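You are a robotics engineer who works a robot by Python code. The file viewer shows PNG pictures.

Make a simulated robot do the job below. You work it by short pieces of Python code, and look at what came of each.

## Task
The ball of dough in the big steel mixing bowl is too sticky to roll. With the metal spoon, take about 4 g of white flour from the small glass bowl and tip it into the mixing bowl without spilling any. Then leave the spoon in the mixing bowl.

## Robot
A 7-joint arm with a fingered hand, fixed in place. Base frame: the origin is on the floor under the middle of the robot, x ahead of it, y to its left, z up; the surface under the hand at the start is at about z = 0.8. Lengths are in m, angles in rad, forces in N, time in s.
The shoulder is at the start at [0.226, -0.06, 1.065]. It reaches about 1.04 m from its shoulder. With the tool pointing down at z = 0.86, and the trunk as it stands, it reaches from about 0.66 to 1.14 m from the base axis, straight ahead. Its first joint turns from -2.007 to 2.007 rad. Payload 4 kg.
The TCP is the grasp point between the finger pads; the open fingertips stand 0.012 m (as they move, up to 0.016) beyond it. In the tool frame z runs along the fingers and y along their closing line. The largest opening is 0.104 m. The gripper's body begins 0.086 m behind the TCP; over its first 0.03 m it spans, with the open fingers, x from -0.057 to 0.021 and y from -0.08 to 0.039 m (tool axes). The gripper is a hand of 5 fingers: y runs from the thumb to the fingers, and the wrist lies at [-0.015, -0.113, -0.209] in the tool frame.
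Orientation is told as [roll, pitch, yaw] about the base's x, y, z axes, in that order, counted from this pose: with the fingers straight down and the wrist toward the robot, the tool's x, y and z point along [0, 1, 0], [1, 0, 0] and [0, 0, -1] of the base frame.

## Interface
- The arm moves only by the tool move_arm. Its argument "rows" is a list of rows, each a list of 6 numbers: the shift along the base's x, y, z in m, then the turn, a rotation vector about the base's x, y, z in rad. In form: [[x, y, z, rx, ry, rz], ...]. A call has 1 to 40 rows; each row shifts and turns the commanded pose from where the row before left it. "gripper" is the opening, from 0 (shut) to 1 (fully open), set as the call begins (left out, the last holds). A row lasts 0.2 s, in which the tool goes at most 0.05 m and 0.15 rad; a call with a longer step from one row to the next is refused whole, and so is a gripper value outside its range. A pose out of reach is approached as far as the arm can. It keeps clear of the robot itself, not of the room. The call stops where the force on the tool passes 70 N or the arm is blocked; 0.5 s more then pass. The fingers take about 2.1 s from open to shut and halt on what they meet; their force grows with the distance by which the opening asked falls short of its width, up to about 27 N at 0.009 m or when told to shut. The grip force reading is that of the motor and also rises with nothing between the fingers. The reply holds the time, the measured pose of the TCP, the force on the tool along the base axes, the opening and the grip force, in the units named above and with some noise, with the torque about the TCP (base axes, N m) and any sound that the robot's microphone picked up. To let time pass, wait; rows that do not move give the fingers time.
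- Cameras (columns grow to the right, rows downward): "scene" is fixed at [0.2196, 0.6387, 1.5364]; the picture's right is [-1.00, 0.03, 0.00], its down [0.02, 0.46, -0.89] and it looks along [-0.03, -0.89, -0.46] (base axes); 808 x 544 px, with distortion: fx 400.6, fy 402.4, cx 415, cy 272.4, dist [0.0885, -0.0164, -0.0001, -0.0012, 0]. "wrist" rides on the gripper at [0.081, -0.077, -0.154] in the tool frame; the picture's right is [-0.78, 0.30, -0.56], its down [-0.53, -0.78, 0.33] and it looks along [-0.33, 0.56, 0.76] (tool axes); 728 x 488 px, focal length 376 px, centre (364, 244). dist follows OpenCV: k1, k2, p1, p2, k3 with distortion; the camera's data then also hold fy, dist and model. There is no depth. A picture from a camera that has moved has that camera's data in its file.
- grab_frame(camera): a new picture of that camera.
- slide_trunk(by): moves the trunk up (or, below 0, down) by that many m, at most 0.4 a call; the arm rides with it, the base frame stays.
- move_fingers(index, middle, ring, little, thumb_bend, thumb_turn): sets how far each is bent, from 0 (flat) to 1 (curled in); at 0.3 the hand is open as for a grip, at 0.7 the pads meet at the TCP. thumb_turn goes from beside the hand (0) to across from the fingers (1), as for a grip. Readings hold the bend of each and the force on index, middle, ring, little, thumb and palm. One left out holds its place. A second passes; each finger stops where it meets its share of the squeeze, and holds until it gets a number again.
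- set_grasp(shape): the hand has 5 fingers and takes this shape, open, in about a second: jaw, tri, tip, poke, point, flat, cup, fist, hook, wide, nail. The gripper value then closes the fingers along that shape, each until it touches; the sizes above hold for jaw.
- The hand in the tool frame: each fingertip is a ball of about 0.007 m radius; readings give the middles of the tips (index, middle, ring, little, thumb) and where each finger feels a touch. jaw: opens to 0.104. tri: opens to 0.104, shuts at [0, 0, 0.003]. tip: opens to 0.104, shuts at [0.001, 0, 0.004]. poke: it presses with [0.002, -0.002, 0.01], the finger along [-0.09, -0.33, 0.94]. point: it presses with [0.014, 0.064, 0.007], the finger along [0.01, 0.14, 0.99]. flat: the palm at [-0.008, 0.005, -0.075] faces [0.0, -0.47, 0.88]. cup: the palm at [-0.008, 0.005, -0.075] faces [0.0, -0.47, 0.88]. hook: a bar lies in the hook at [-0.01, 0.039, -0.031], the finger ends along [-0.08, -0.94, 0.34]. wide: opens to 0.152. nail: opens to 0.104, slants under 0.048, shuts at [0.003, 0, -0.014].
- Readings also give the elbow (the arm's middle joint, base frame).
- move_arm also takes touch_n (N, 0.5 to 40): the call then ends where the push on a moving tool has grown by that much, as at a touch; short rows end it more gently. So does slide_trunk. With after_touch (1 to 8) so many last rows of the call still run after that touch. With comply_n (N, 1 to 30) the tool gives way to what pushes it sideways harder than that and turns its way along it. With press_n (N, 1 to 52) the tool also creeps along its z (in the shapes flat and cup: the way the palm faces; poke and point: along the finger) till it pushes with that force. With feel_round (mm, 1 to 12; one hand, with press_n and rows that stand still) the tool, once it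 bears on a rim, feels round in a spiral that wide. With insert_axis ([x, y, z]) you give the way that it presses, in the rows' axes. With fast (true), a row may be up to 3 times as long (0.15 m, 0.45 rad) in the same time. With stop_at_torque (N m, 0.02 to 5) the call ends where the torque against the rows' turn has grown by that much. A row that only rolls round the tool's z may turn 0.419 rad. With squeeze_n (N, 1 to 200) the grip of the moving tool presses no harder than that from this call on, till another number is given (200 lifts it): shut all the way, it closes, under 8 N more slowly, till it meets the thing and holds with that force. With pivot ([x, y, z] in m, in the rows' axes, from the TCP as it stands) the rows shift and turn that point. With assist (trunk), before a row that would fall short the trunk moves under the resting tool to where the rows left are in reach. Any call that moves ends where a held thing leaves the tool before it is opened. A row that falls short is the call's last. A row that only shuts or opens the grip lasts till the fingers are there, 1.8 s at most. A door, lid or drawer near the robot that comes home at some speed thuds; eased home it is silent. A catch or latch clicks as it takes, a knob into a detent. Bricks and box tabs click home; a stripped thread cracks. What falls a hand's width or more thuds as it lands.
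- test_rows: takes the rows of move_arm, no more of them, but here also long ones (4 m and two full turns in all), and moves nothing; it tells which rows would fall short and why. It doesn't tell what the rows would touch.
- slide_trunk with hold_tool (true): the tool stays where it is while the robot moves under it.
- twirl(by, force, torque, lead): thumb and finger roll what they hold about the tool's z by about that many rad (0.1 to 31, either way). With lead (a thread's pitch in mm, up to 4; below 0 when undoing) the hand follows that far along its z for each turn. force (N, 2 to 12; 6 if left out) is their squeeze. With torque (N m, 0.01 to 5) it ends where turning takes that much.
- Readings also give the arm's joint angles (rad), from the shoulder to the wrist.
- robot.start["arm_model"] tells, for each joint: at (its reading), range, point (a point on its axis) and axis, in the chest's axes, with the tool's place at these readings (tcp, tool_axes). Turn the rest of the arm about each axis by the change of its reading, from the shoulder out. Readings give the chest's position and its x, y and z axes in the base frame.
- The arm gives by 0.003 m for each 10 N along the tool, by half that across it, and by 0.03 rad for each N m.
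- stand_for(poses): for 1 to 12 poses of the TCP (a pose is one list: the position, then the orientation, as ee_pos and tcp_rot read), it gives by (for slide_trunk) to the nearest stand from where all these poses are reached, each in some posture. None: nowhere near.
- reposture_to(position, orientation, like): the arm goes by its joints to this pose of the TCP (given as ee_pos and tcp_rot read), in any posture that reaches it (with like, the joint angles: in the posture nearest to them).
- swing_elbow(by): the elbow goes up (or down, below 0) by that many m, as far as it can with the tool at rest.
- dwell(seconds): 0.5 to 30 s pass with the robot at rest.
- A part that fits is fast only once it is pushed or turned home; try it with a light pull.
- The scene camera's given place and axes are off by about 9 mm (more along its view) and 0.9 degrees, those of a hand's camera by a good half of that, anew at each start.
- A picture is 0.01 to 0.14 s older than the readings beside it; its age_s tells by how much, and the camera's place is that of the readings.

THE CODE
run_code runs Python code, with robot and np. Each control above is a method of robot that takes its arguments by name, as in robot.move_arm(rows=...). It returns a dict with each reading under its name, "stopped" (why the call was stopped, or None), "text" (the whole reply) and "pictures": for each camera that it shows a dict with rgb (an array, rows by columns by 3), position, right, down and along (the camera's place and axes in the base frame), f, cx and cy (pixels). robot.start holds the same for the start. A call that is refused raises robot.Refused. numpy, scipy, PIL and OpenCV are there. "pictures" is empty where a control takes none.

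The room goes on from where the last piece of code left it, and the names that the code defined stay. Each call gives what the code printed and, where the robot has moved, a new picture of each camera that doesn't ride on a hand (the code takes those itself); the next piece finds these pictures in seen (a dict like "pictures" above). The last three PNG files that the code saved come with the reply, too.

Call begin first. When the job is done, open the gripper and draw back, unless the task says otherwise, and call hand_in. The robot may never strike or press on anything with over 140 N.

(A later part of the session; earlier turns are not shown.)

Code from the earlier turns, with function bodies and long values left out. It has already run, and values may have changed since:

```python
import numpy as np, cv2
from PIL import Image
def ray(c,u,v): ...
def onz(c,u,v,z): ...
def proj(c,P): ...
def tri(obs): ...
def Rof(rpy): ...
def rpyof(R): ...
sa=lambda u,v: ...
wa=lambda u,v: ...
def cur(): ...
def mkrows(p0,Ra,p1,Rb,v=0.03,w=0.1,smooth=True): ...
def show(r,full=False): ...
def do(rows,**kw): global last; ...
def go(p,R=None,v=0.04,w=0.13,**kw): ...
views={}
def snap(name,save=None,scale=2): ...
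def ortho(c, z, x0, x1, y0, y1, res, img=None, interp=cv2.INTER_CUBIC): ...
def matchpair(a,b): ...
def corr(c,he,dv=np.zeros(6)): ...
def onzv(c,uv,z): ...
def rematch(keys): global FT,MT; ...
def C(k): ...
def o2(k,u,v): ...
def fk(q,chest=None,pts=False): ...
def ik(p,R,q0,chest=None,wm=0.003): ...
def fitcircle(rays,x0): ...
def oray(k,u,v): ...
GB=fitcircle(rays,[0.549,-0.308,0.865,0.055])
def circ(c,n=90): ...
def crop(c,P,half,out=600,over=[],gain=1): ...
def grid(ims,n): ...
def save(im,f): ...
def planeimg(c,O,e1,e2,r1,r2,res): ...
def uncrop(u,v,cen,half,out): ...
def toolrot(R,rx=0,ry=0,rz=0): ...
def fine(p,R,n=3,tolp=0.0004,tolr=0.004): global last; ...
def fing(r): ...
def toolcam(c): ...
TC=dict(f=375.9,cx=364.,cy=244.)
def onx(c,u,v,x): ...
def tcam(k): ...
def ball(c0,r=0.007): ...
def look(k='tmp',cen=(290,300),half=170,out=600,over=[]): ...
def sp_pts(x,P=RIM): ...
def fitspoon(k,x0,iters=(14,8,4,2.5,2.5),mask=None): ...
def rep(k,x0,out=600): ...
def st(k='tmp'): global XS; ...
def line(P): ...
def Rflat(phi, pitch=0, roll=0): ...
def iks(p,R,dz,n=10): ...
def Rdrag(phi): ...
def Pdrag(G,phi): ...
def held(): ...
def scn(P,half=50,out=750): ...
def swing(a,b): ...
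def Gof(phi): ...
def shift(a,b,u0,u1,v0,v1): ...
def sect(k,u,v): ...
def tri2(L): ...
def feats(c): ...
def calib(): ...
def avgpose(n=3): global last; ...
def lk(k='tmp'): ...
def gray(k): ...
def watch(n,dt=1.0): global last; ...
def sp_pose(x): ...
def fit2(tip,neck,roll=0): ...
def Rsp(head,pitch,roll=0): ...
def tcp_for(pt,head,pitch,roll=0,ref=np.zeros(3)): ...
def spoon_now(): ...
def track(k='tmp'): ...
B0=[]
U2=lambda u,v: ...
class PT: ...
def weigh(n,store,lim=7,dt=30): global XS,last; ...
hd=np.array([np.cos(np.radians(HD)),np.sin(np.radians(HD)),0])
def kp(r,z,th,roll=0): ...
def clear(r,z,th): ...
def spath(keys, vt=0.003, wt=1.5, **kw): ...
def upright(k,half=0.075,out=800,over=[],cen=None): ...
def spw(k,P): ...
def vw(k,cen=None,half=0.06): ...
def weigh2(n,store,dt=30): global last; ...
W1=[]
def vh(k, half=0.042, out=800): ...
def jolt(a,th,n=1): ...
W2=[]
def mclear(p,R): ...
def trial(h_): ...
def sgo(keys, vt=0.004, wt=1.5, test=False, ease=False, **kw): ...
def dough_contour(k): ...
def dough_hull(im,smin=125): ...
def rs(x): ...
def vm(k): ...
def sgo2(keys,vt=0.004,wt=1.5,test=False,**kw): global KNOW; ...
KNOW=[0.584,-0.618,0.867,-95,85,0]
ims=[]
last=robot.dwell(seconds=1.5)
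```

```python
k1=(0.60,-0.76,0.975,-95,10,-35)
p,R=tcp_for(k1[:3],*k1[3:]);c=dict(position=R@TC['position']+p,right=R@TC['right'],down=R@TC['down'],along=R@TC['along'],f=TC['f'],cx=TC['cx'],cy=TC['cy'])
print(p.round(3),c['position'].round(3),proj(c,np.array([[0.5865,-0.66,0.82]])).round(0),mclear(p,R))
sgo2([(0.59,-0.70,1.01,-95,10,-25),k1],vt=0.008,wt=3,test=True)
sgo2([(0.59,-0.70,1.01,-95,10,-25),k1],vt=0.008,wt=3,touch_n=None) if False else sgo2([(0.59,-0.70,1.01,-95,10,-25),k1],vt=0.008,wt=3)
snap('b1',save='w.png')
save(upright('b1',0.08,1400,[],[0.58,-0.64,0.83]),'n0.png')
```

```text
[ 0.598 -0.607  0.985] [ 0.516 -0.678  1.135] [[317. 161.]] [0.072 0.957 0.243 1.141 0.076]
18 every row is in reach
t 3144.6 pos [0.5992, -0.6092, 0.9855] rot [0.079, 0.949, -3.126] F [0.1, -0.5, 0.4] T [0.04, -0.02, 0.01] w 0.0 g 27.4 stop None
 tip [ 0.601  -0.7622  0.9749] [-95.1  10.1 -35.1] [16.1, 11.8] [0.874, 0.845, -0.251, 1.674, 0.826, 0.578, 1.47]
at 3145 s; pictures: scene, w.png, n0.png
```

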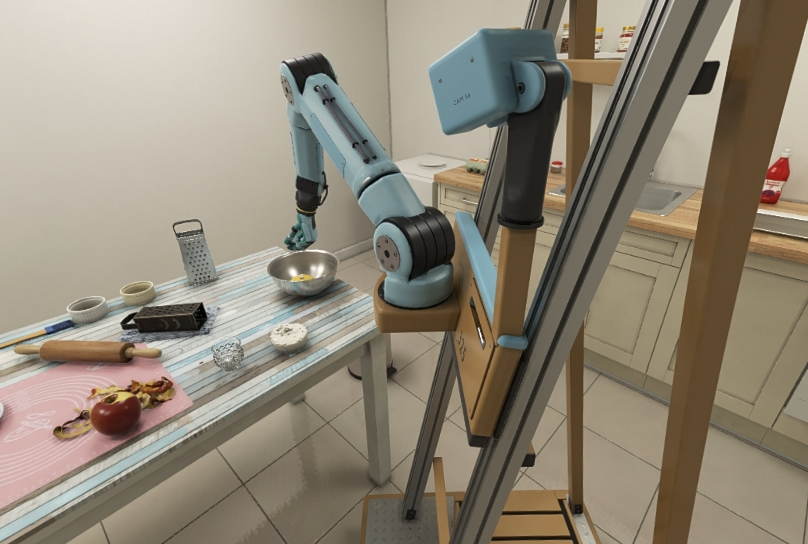

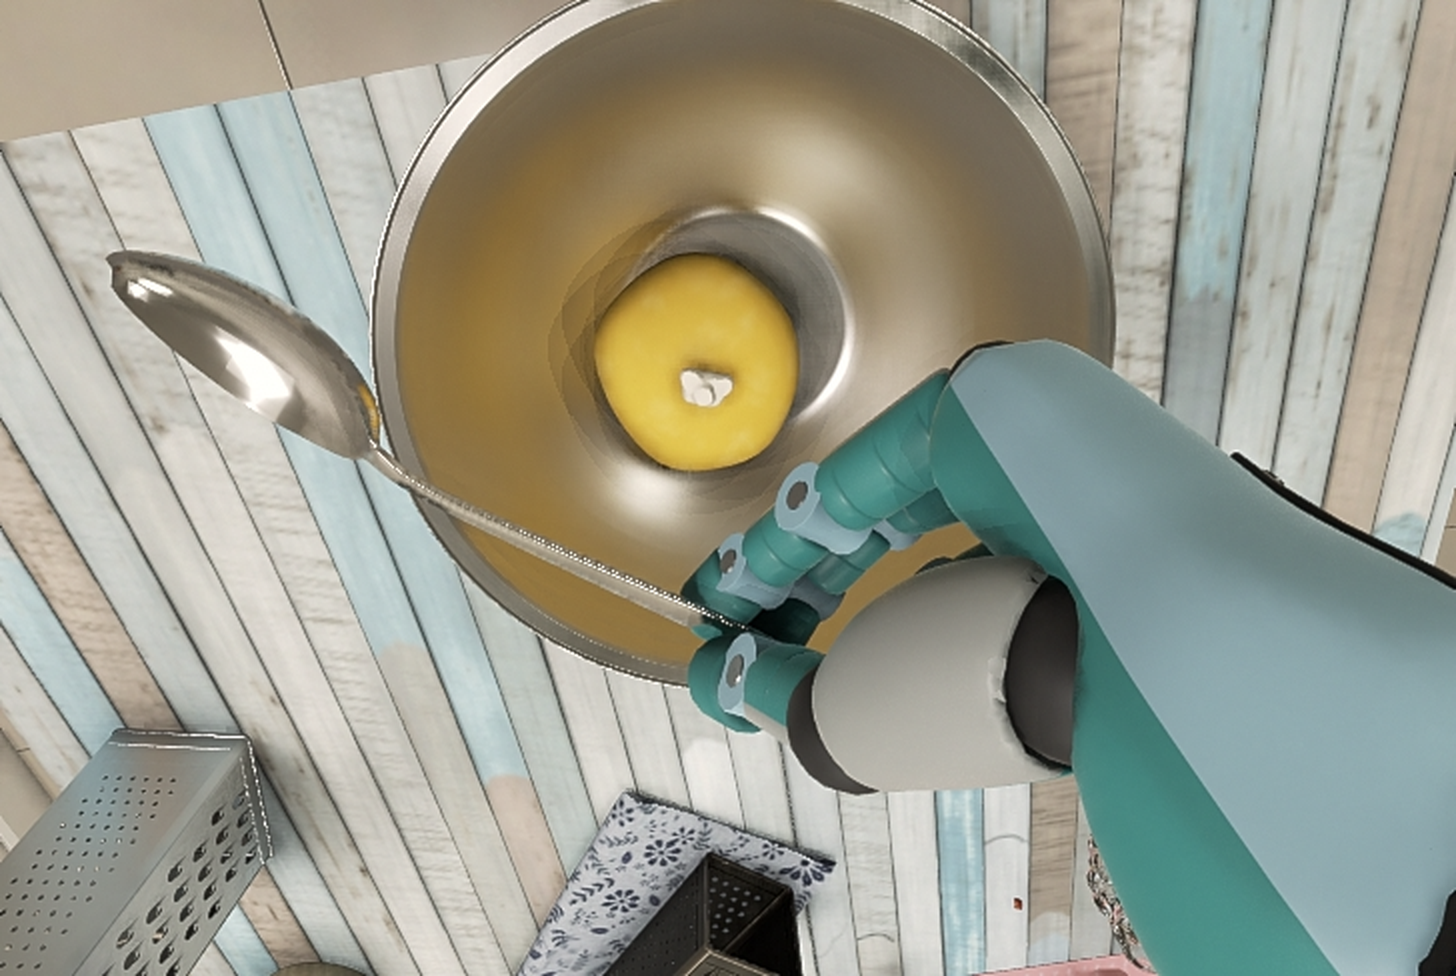

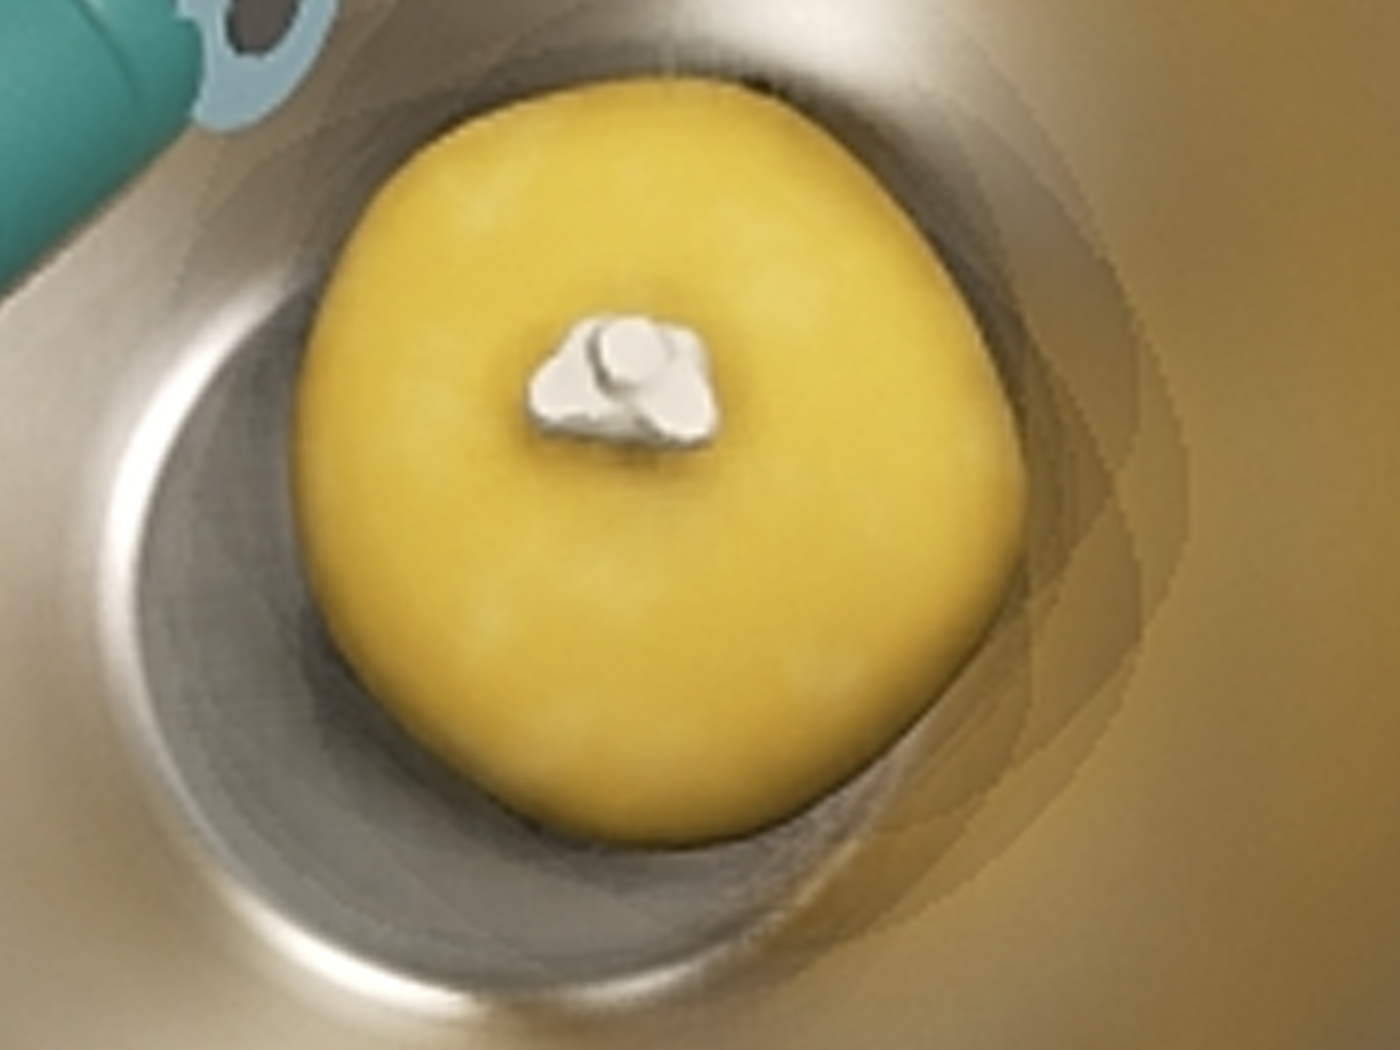

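```python
ims=[]
for k in ['d72','d85','d96','d106','b1']:
    c=C(k);u=proj(c,np.array([[0.592,-0.626,0.85]]))[0];print(k,u.round(0),c['position'].round(3))
    u0=np.clip(u,[60,60],[668,428]).astype(int);im=views[k]['rgb'][u0[1]-60:u0[1]+60,u0[0]-60:u0[0]+60];print('  origin',u0-60)
    ims.append(cv2.resize(im,(480,480),interpolation=cv2.INTER_CUBIC))
fr=[robot.grab_frame(camera='scene')['pictures']['scene'] for i in range(5)]
s=dict(fr[0]);s['rgb']=np.mean([f['rgb'].astype(float) for f in fr],0).astype(np.uint8)
ims.append(crop(s,np.array([0.59,-0.626,0.85]),16,480))
save(grid(ims,3),'n0.png')
k2=(0.62,-0.72,0.965,-95,22,-8)
p,R=tcp_for(k2[:3],*k2[3:]);c=dict(position=R@TC['position']+p,right=R@TC['right'],down=R@TC['down'],along=R@TC['along'],f=TC['f'],cx=TC['cx'],cy=TC['cy'])
print(p.round(3),c['position'].round(3),proj(c,np.array([[0.592,-0.626,0.85]])).round(0),mclear(p,R))
```

```text
d72 [ 20. 109.] [ 0.425 -0.637  0.984]
  origin [ 0 48]
d85 [  9. 115.] [ 0.422 -0.662  0.973]
  origin [ 0 55]
d96 [ -1. 128.] [ 0.42  -0.68   0.962]
  origin [ 0 68]
d106 [ -5. 137.] [ 0.419 -0.692  0.945]
  origin [ 0 77]
b1 [349. 201.] [ 0.517 -0.679  1.134]
  origin [288 141]
[ 0.627 -0.571  1.002] [ 0.48  -0.647  1.085] [[335.  48.]] [0.067 0.958 0.188 1.089 0.063]
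at 3145 s; pictures: n0.png
```

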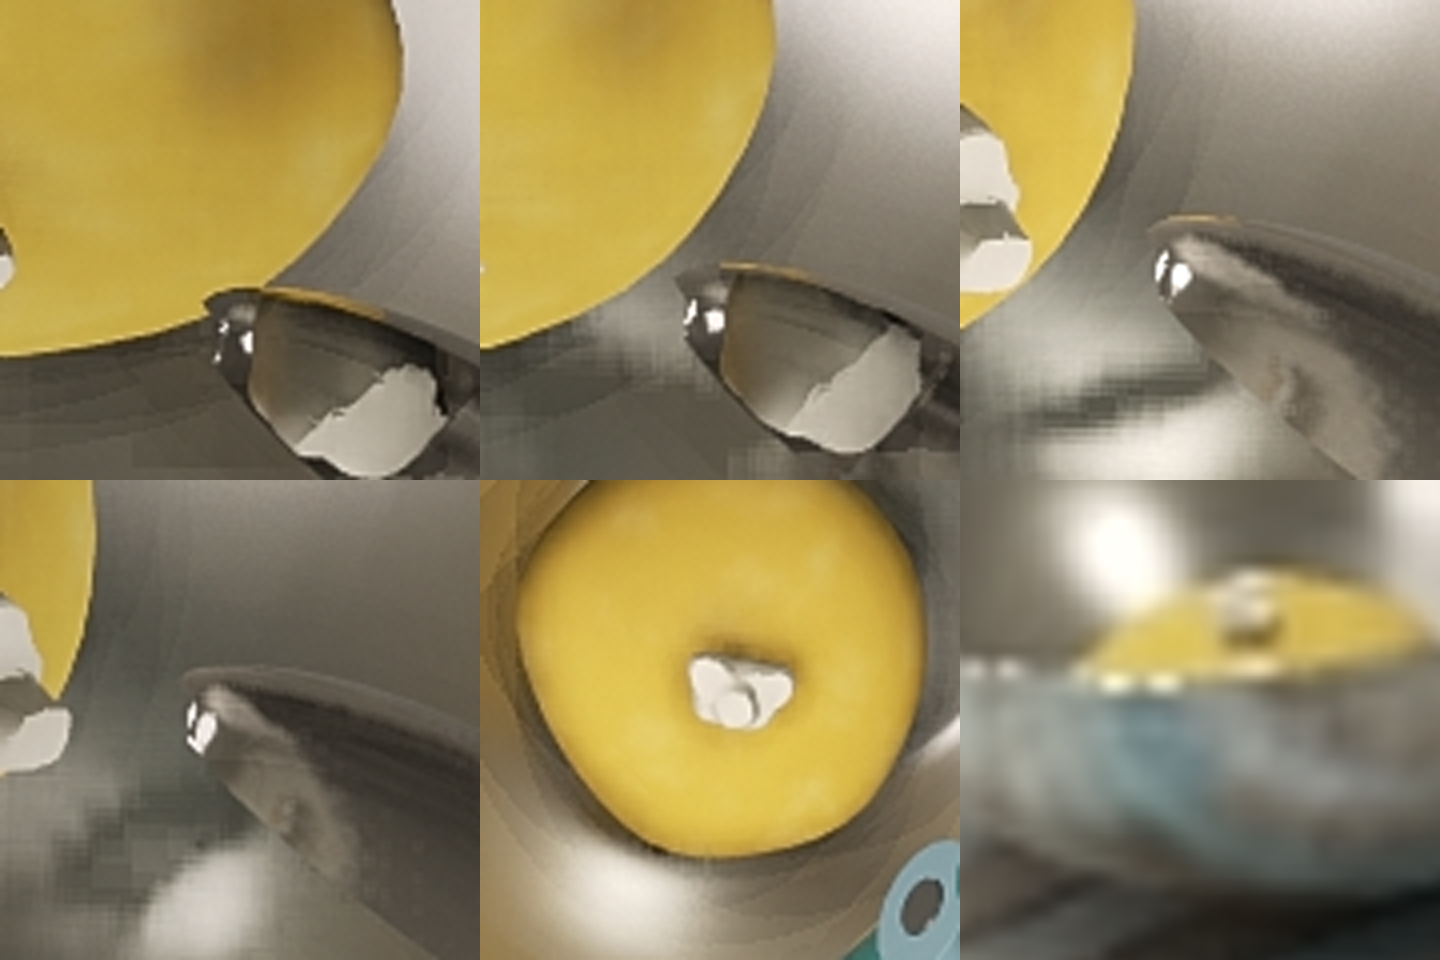

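```python
ims=[]
def camk(k):
    p,R=tcp_for(k[:3],*k[3:]);c=dict(position=R@TC['position']+p,right=R@TC['right'],down=R@TC['down'],along=R@TC['along'],f=TC['f'],cx=TC['cx'],cy=TC['cy'])
    print(k,p.round(3),c['position'].round(3),proj(c,np.array([[0.592,-0.626,0.85]])).round(0),mclear(p,R))
sgo2([k2],vt=0.008,wt=3);snap('b2')
ims.append(upright('b2',0.06,800,[],[0.59,-0.626,0.845]))
for k in [(0.66,-0.72,1.0,-95,5,-65),(0.68,-0.70,1.0,-95,5,-75),(0.64,-0.80,1.06,-95,5,-55)]: camk(k)
k3=(0.66,-0.72,1.0,-95,5,-65)
sgo2([k3],vt=0.008,wt=3,test=True)
save(grid(ims,2),'n0.png')
```

```text
t 3146.9 pos [0.627, -0.5689, 1.0002] rot [-0.804, 1.34, 2.206] F [-0.2, -0.5, -0.5] T [0.04, -0.01, -0.02] w 0.0 g 26.9 stop None
 tip [ 0.6216 -0.7177  0.9636] [-94.5  21.9  -7.6] [16.3, 11.6] [1.276, 0.862, 0.213, 1.838, 1.382, 0.557, 0.941]
(0.66, -0.72, 1.0, -95, 5, -65) [ 0.652 -0.567  1.007] [ 0.662 -0.634  1.179] [[297. 195.]] [0.085 0.984 0.284 1.185 0.099]
(0.68, -0.7, 1.0, -95, 5, -75) [ 0.671 -0.547  1.011] [ 0.711 -0.617  1.177] [[270. 190.]] [0.09  0.992 0.283 1.183 0.1  ]
(0.64, -0.8, 1.06, -95, 5, -55) [ 0.633 -0.647  1.063] [ 0.612 -0.712  1.235] [[364. 236.]] [0.147 1.037 0.34  1.242 0.163]
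19 every row is in reach
at 3147 s; pictures: scene, n0.png
```

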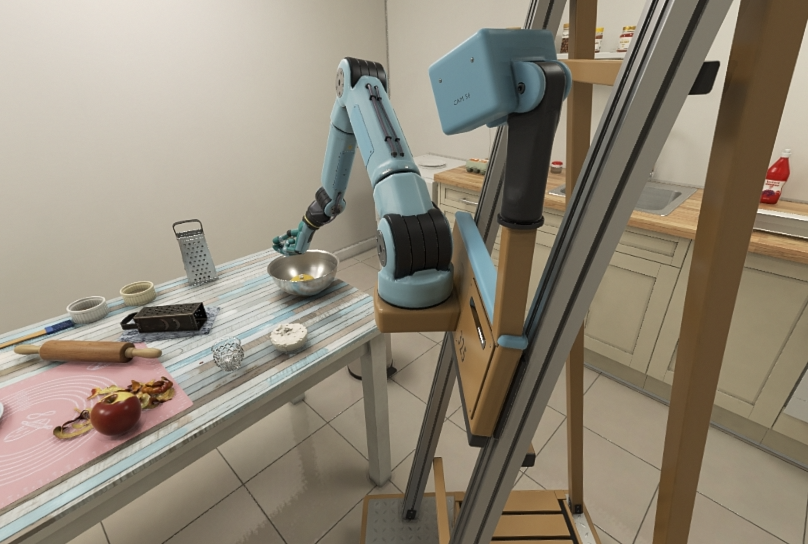

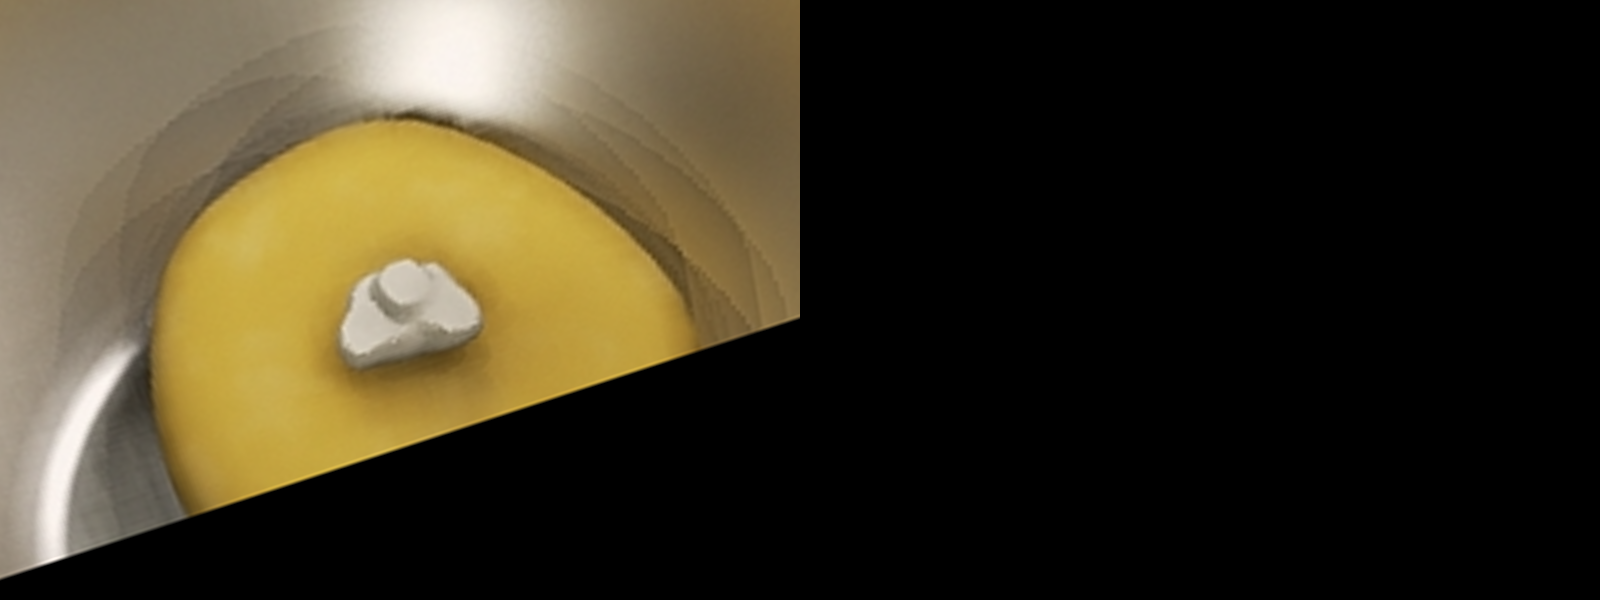

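```python
sgo2([k3],vt=0.008,wt=3);snap('b3',save='w.png')
save(upright('b3',0.07,1000,[],[0.585,-0.626,0.835]),'n0.png')
k4=(0.62,-0.80,1.15,-95,5,-55)
sgo2([k4],vt=0.012,wt=3);snap('b4',save='w2.png')
```

```text
t 3151.1 pos [0.6518, -0.5686, 1.008] rot [0.095, 0.422, -3.047] F [0.4, -0.4, -0.2] T [0.06, 0.0, -0.02] w 0.0 g 27.2 stop None
 tip [ 0.6595 -0.7216  1.0013] [-95.2   4.9 -65.1] [15.6, 12.4] [0.421, 0.977, -0.634, 1.401, 0.349, 0.977, 2.054]
t 3154.7 pos [0.6131, -0.6465, 1.1541] rot [0.127, 0.596, -3.043] F [0.5, 1.5, -0.4] T [0.06, 0.07, 0.04] w 0.0 g 27.3 stop None
 tip [ 0.6199 -0.7997  1.1504] [-94.9   5.2 -55. ] [15.9, 12.3] [0.604, 0.806, -0.632, 1.274, 0.389, 1.121, 1.899]
at 3155 s; pictures: scene, w.png, n0.png, w2.png
```

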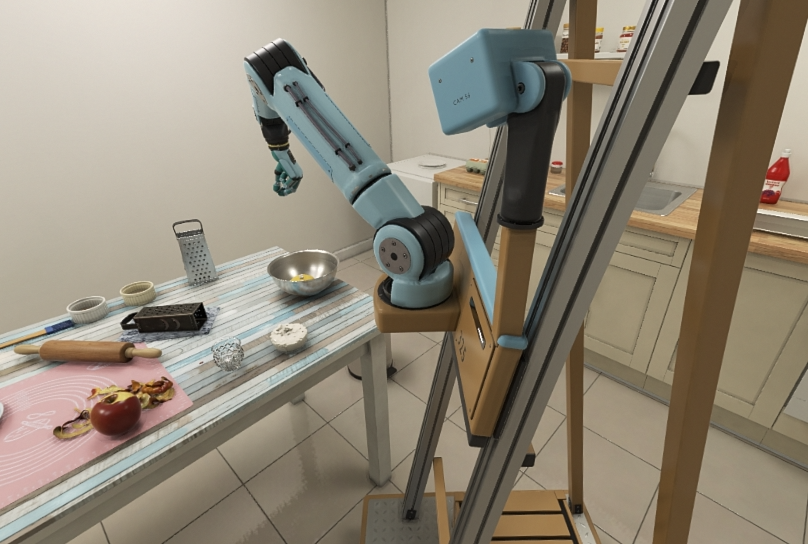

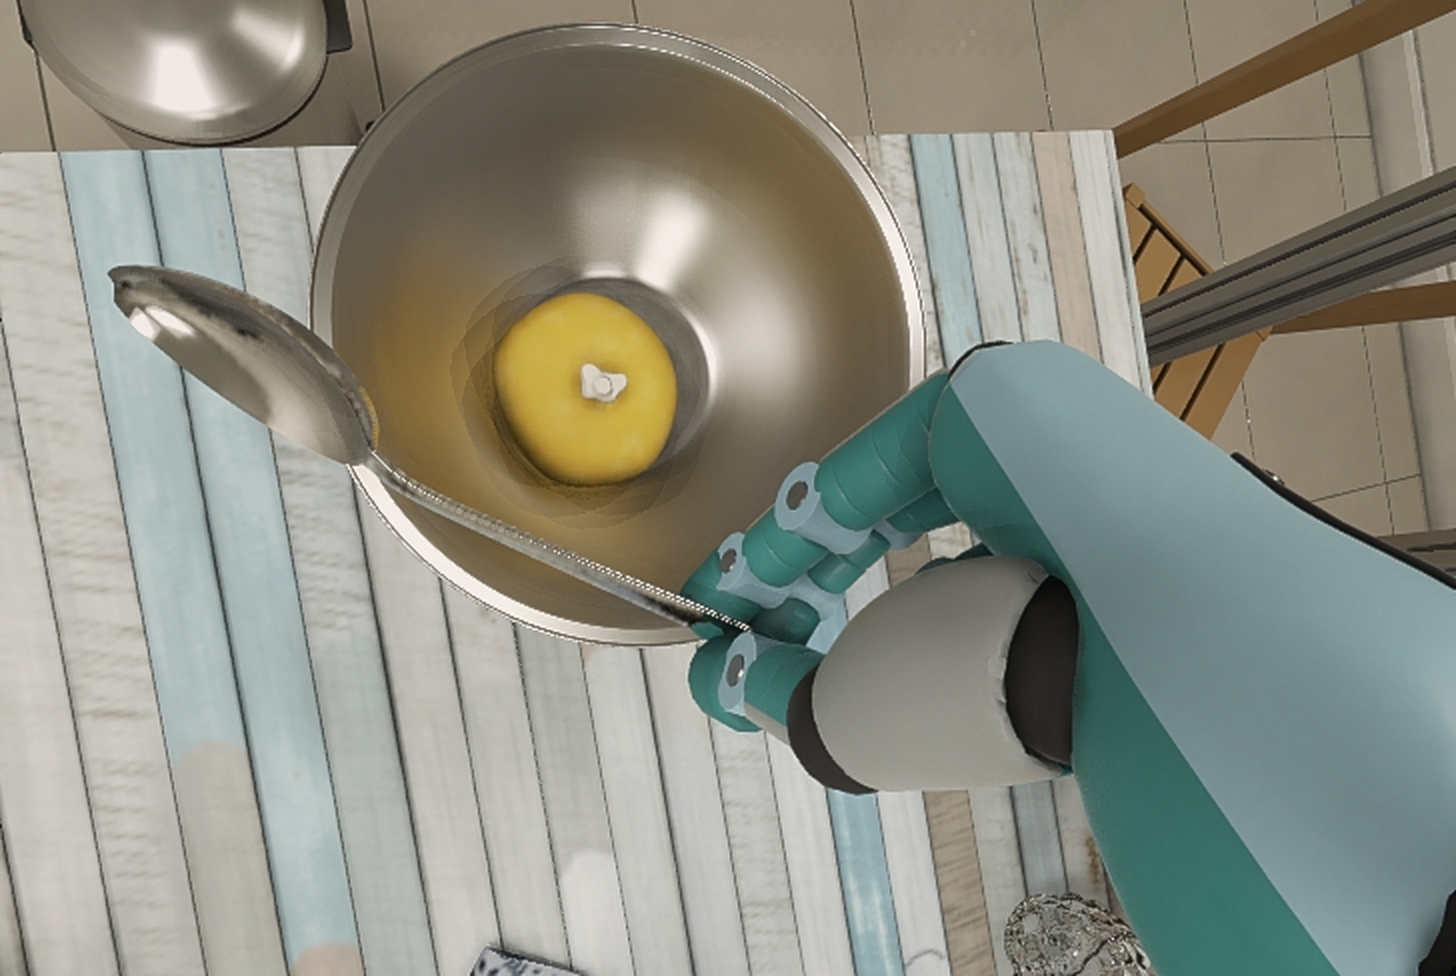

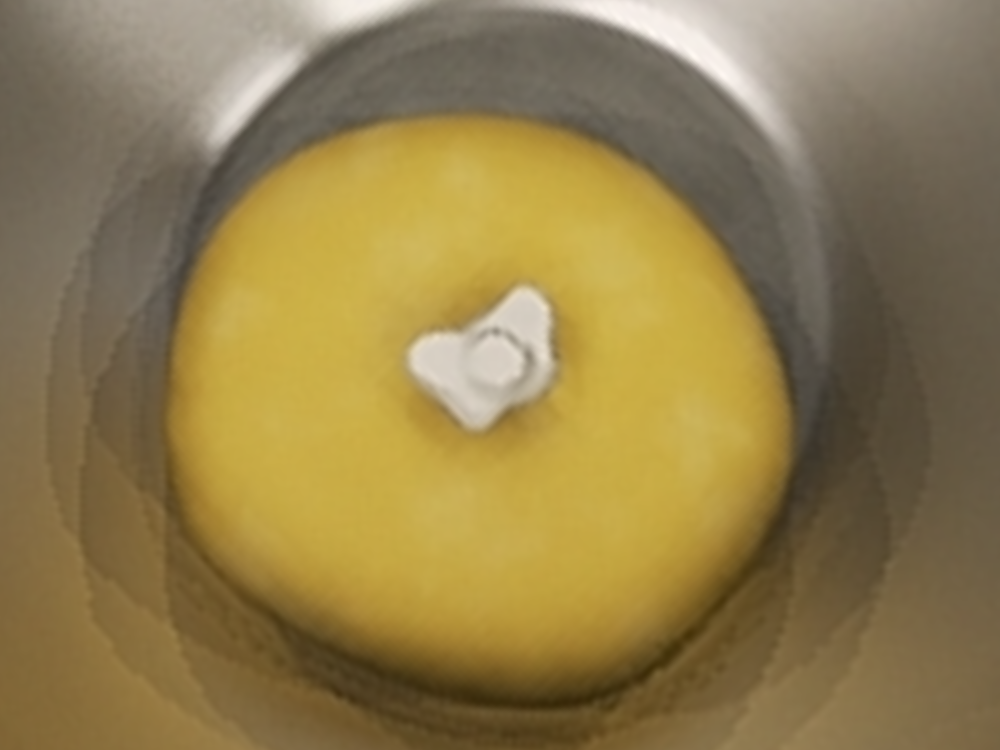

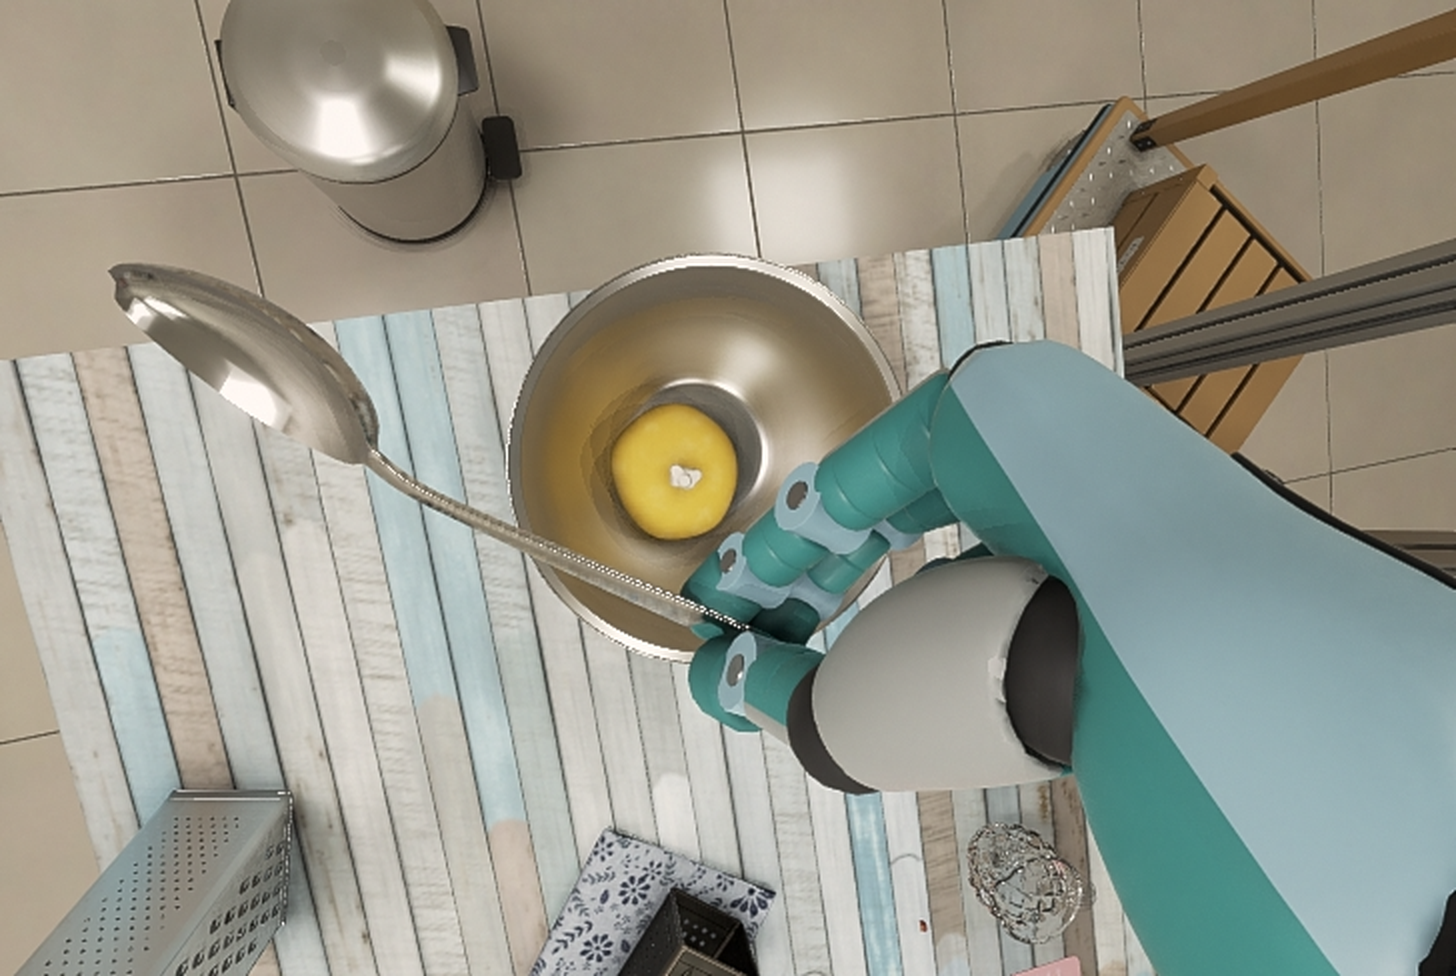

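```python
G0=GB[:2]+0.018*hd[:2]
sgo2([(0.58,-0.62,1.06,-95,5,-10)],vt=0.012,wt=3)
sgo2([(*G0,1.02,-20,0,0)],vt=0.012,wt=3,test=True)
sgo2([(*G0,1.02,-20,0,0)],vt=0.012,wt=3)
sgo2([(*G0,0.92,-20,0,0)],vt=0.008,wt=3)
sgo2([(*G0,0.894,-20,0,0)],vt=0.003,wt=3,touch_n=3)
B1=[];ims=[]
weigh2(12,B1)
save(grid(ims[::3],4),'n0.png')
```

```text
t 3158.9 pos [0.5854, -0.4675, 1.0532] rot [0.611, 1.343, -2.694] F [-0.3, -0.1, -0.3] T [0.03, 0.01, -0.02] w 0.0 g 26.8 stop None
 tip [ 0.5781 -0.6205  1.0609] [-95.4   5.1 -10.2] [16.3, 12.0] [1.148, 0.581, 0.143, 2.297, 2.192, 0.511, 0.059]
26 every row is in reach
t 3164.5 pos [0.4237, -0.2644, 0.9969] rot [1.588, 1.372, -0.431] F [-0.3, -1.5, -1.0] T [0.05, 0.03, 0.02] w 0.0 g 27.2 stop None
 tip [ 0.5673 -0.3137  1.0182] [-20.2   0.3   0.3] [16.4, 12.0] [1.304, 0.817, -0.009, 2.288, 0.841, 0.97, -0.222]
t 3167.5 pos [0.4229, -0.2669, 0.8963] rot [1.574, 1.361, -0.446] F [0.7, 0.6, 0.2] T [0.07, 0.05, -0.01] w 0.0 g 26.8 stop None
 tip [ 0.5663 -0.3163  0.9192] [-20.2  -0.3   0.1] [16.4, 12.0] [1.337, 1.079, 0.024, 2.175, 0.908, 0.853, -0.354]
t 3169.9 pos [0.4231, -0.2656, 0.872] rot [1.573, 1.364, -0.433] F [0.8, -0.6, -1.2] T [-0.02, 0.06, 0.0] w 0.0 g 27.0 stop None
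 tip [ 0.5672 -0.313   0.8945] [-19.4  -0.2   0.1] [16.3, 12.0] [1.337, 1.14, 0.028, 2.136, 0.911, 0.834, -0.372]
3199.9 [-0.02, 0.03, -0.43] [14.7, 11.9] 26.2 [0.0096, 0.0007, 0.0044] [0.0008, -0.0014, 0.0034]
3229.9 [-0.03, 0.05, -0.46] [14.1, 11.4] 25.1 [0.0089, 0.0012, 0.0033] [0.0007, -0.0018, 0.0035]
3259.9 [0.04, 0.02, -0.43] [13.8, 11.6] 24.7 [0.0093, 0.0005, 0.0037] [0.0005, -0.0016, 0.0029]
3289.9 [0.02, 0.02, -0.48] [14.8, 11.2] 25.8 [0.0091, 0.0009, 0.0039] [0.0001, -0.0016, 0.003]
3319.9 [-0.03, -0.06, -0.47] [15.3, 11.2] 26.1 [0.0073, 0.0013, 0.0042] [0.0001, -0.0016, 0.003]
3349.9 [-0.03, 0.01, -0.47] [17.0, 10.5] 27.0 [0.0078, -0.0002, 0.0041] [-0.0011, -0.0034, 0.0029]
3379.9 [0.02, 0.04, -0.45] [17.1, 12.0] 28.8 [0.0079, -0.0008, 0.0035] [-0.0007, -0.0024, 0.0027]
3409.9 [0.01, 0.01, -0.42] [15.0, 12.2] 27.0 [0.0076, 0.0006, 0.0044] [-0.0005, -0.0017, 0.0031]
3439.9 [0.01, -0.02, -0.44] [14.9, 11.2] 26.0 [0.0091, 0.0011, 0.0043] [0.0012, -0.0024, 0.0028]
3469.9 [-0.01, 0.02, -0.41] [16.8, 11.6] 27.9 [0.0077, 0.0001, 0.0034] [-0.0008, -0.0017, 0.0029]
3499.9 [0.05, 0.02, -0.38] [15.5, 10.3] 25.6 [0.0086, 0.0, 0.0035] [0.0003, -0.0023, 0.0025]
3529.9 [-0.01, -0.09, -0.46] [15.5, 11.0] 26.0 [0.0072, 0.0008, 0.0043] [0.0001, -0.0019, 0.0031]
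n 12 mean [ 0.0017  0.0042 -0.4417] se 0.0066
at 3530 s; pictures: scene, n0.png
```

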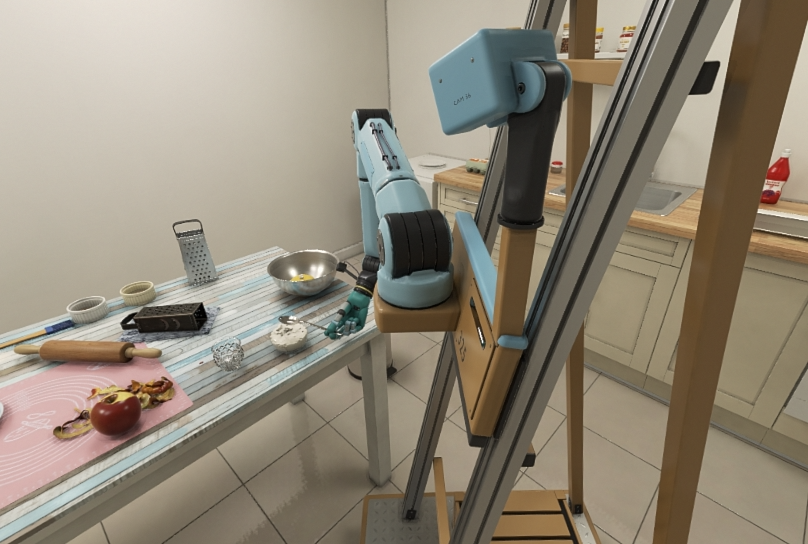

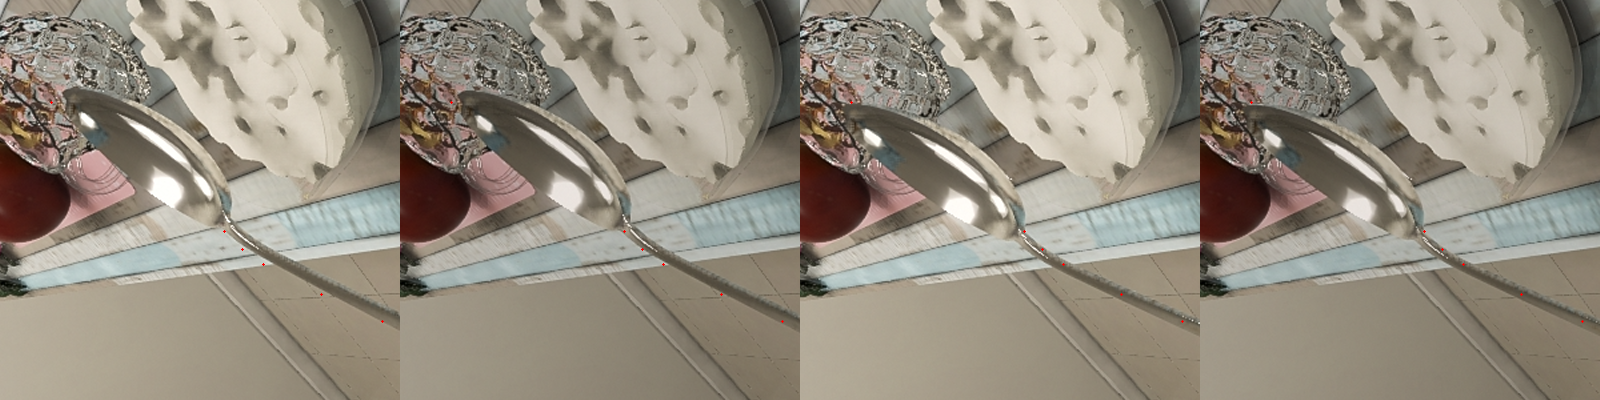

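```python
ims=[]
weigh2(16,B1)
save(grid(ims[::4],4),'n0.png')
def est():
    b=np.array(B0+B1)[:,2];w=np.array(W2)[:,2];w1=np.array(W1)[:,2]
    sd=np.sqrt((b.var()*len(b)+w.var()*len(w)+w1.var()*len(w1))/(len(b)+len(w)+len(w1)-3))
    print('sd',sd.round(4),'base',b.mean().round(4),len(b),'m2',((b.mean()-w.mean())/9.81e-3).round(2),'+-',(sd*np.sqrt(1/len(b)+1/len(w))/9.81e-3).round(2),'m1',((b.mean()-w1.mean())/9.81e-3).round(2),'+-',(sd*np.sqrt(1/len(b)+1/len(w1))/9.81e-3).round(2))
est()
```

```text
3559.9 [0.03, -0.04, -0.45] [15.2, 11.5] 26.0 [0.0081, -0.0004, 0.0034] [0.0001, -0.0019, 0.0032]
3589.9 [0.0, 0.03, -0.4] [16.1, 10.9] 26.5 [0.0085, -0.0003, 0.0043] [-0.0005, -0.0014, 0.0025]
3619.9 [0.05, 0.0, -0.45] [15.4, 11.1] 26.1 [0.0084, 0.0012, 0.0041] [-0.0004, -0.0008, 0.0035]
3649.9 [-0.01, 0.0, -0.46] [15.3, 10.7] 25.6 [0.0087, 0.0011, 0.004] [0.0001, -0.0017, 0.0039]
3679.9 [-0.03, -0.04, -0.43] [15.8, 11.2] 26.6 [0.0086, 0.0001, 0.0043] [-0.0006, -0.0026, 0.0031]
3709.9 [0.04, 0.01, -0.45] [14.9, 11.8] 26.0 [0.0078, 0.0007, 0.0045] [-0.0001, -0.0017, 0.0025]
3739.9 [0.01, -0.04, -0.43] [16.4, 10.9] 26.6 [0.0077, 0.0002, 0.0042] [-0.0004, -0.0018, 0.0033]
3769.9 [0.01, -0.02, -0.43] [16.2, 10.7] 25.9 [0.0083, 0.0, 0.0044] [-0.0006, -0.0016, 0.0028]
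3799.9 [-0.01, -0.01, -0.48] [16.3, 11.1] 26.7 [0.0079, 0.001, 0.0034] [-0.0002, -0.0028, 0.0035]
3829.9 [-0.04, -0.02, -0.43] [15.2, 11.0] 25.6 [0.0094, 0.0, 0.0046] [0.0002, -0.0016, 0.0032]
3859.9 [0.04, 0.02, -0.47] [16.3, 10.4] 26.2 [0.0083, 0.0, 0.0039] [0.0001, -0.0022, 0.0032]
3889.9 [0.01, -0.04, -0.38] [16.2, 11.0] 26.1 [0.0088, 0.0002, 0.0043] [0.0004, -0.0016, 0.0018]
Traceback (most recent call last):
  File "code123", line 2, in <module>
    weigh2(16,B1)
    ~~~~~~^^^^^^^
  File "code85", line 7, in weigh2
    print(last['time'],last['mean force'],last['finger forces'][:2],last['finger forces'][4],last['touch'][0],last['touch'][4])
                                                                                             ~~~~^^^^^^^^^
KeyError: 'touch'
at 3920 s; pictures: scene
```

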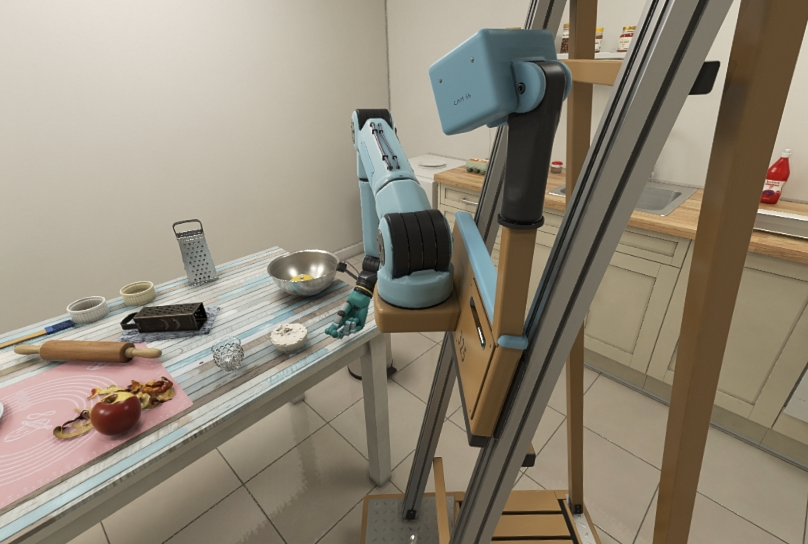

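```python
print(last['text'])
B1.pop()
snap('lost',save='w.png')
fr=[robot.grab_frame(camera='scene')['pictures']['scene'] for i in range(5)]
s=dict(fr[0]);s['rgb']=np.mean([f['rgb'].astype(float) for f in fr],0).astype(np.uint8)
Image.fromarray(s['rgb']).resize((1616,1088),Image.LANCZOS).save('s.png')
Image.fromarray(s['rgb'][444:544,340:490]).resize((1200,800),Image.LANCZOS).save('c.png')
```

```text
time: 3919.9
ee_pos: [0.4232, -0.2663, 0.8747]
tcp_rot: [1.575, 1.362, -0.434]
contact_force: [0.0, 0.7, 0.0]
mean force: [-0.02, 0.01, -0.29]
wrist_torque: [-0.01, 0.0, 0.01]
grip_width: 0.0
grasp_force: 27.2
shape: tri
bend: [0.72, 0.73, 1.0, 1.0, 0.75, 1.0]
finger forces: [0.0, 0.0, 0.2, 0.0, 0.1, 0.0]
fingertips: [[0.0073, 0.0, 0.0019], [-0.0108, -0.0016, -0.0009], [-0.0251, -0.0031, -0.0647], [-0.0373, -0.005, -0.0702], [0.0002, 0.0051, -0.0008]]
joint angles: [1.337, 1.14, 0.03, 2.138, 0.911, 0.834, -0.372]
elbow: [0.2918, -0.4515, 1.3583]
trunk travel left (down, up): [-0.754, 0.156]
chest position: [0.1983, -0.0011, 1.2193]
chest axes: [[1.0, 0.0, -0.0006], [0.0, 1.0, 0.0012], [0.0006, -0.0012, 1.0]]
heard: thud, thud
at 3920 s; pictures: w.png, s.png, c.png
```

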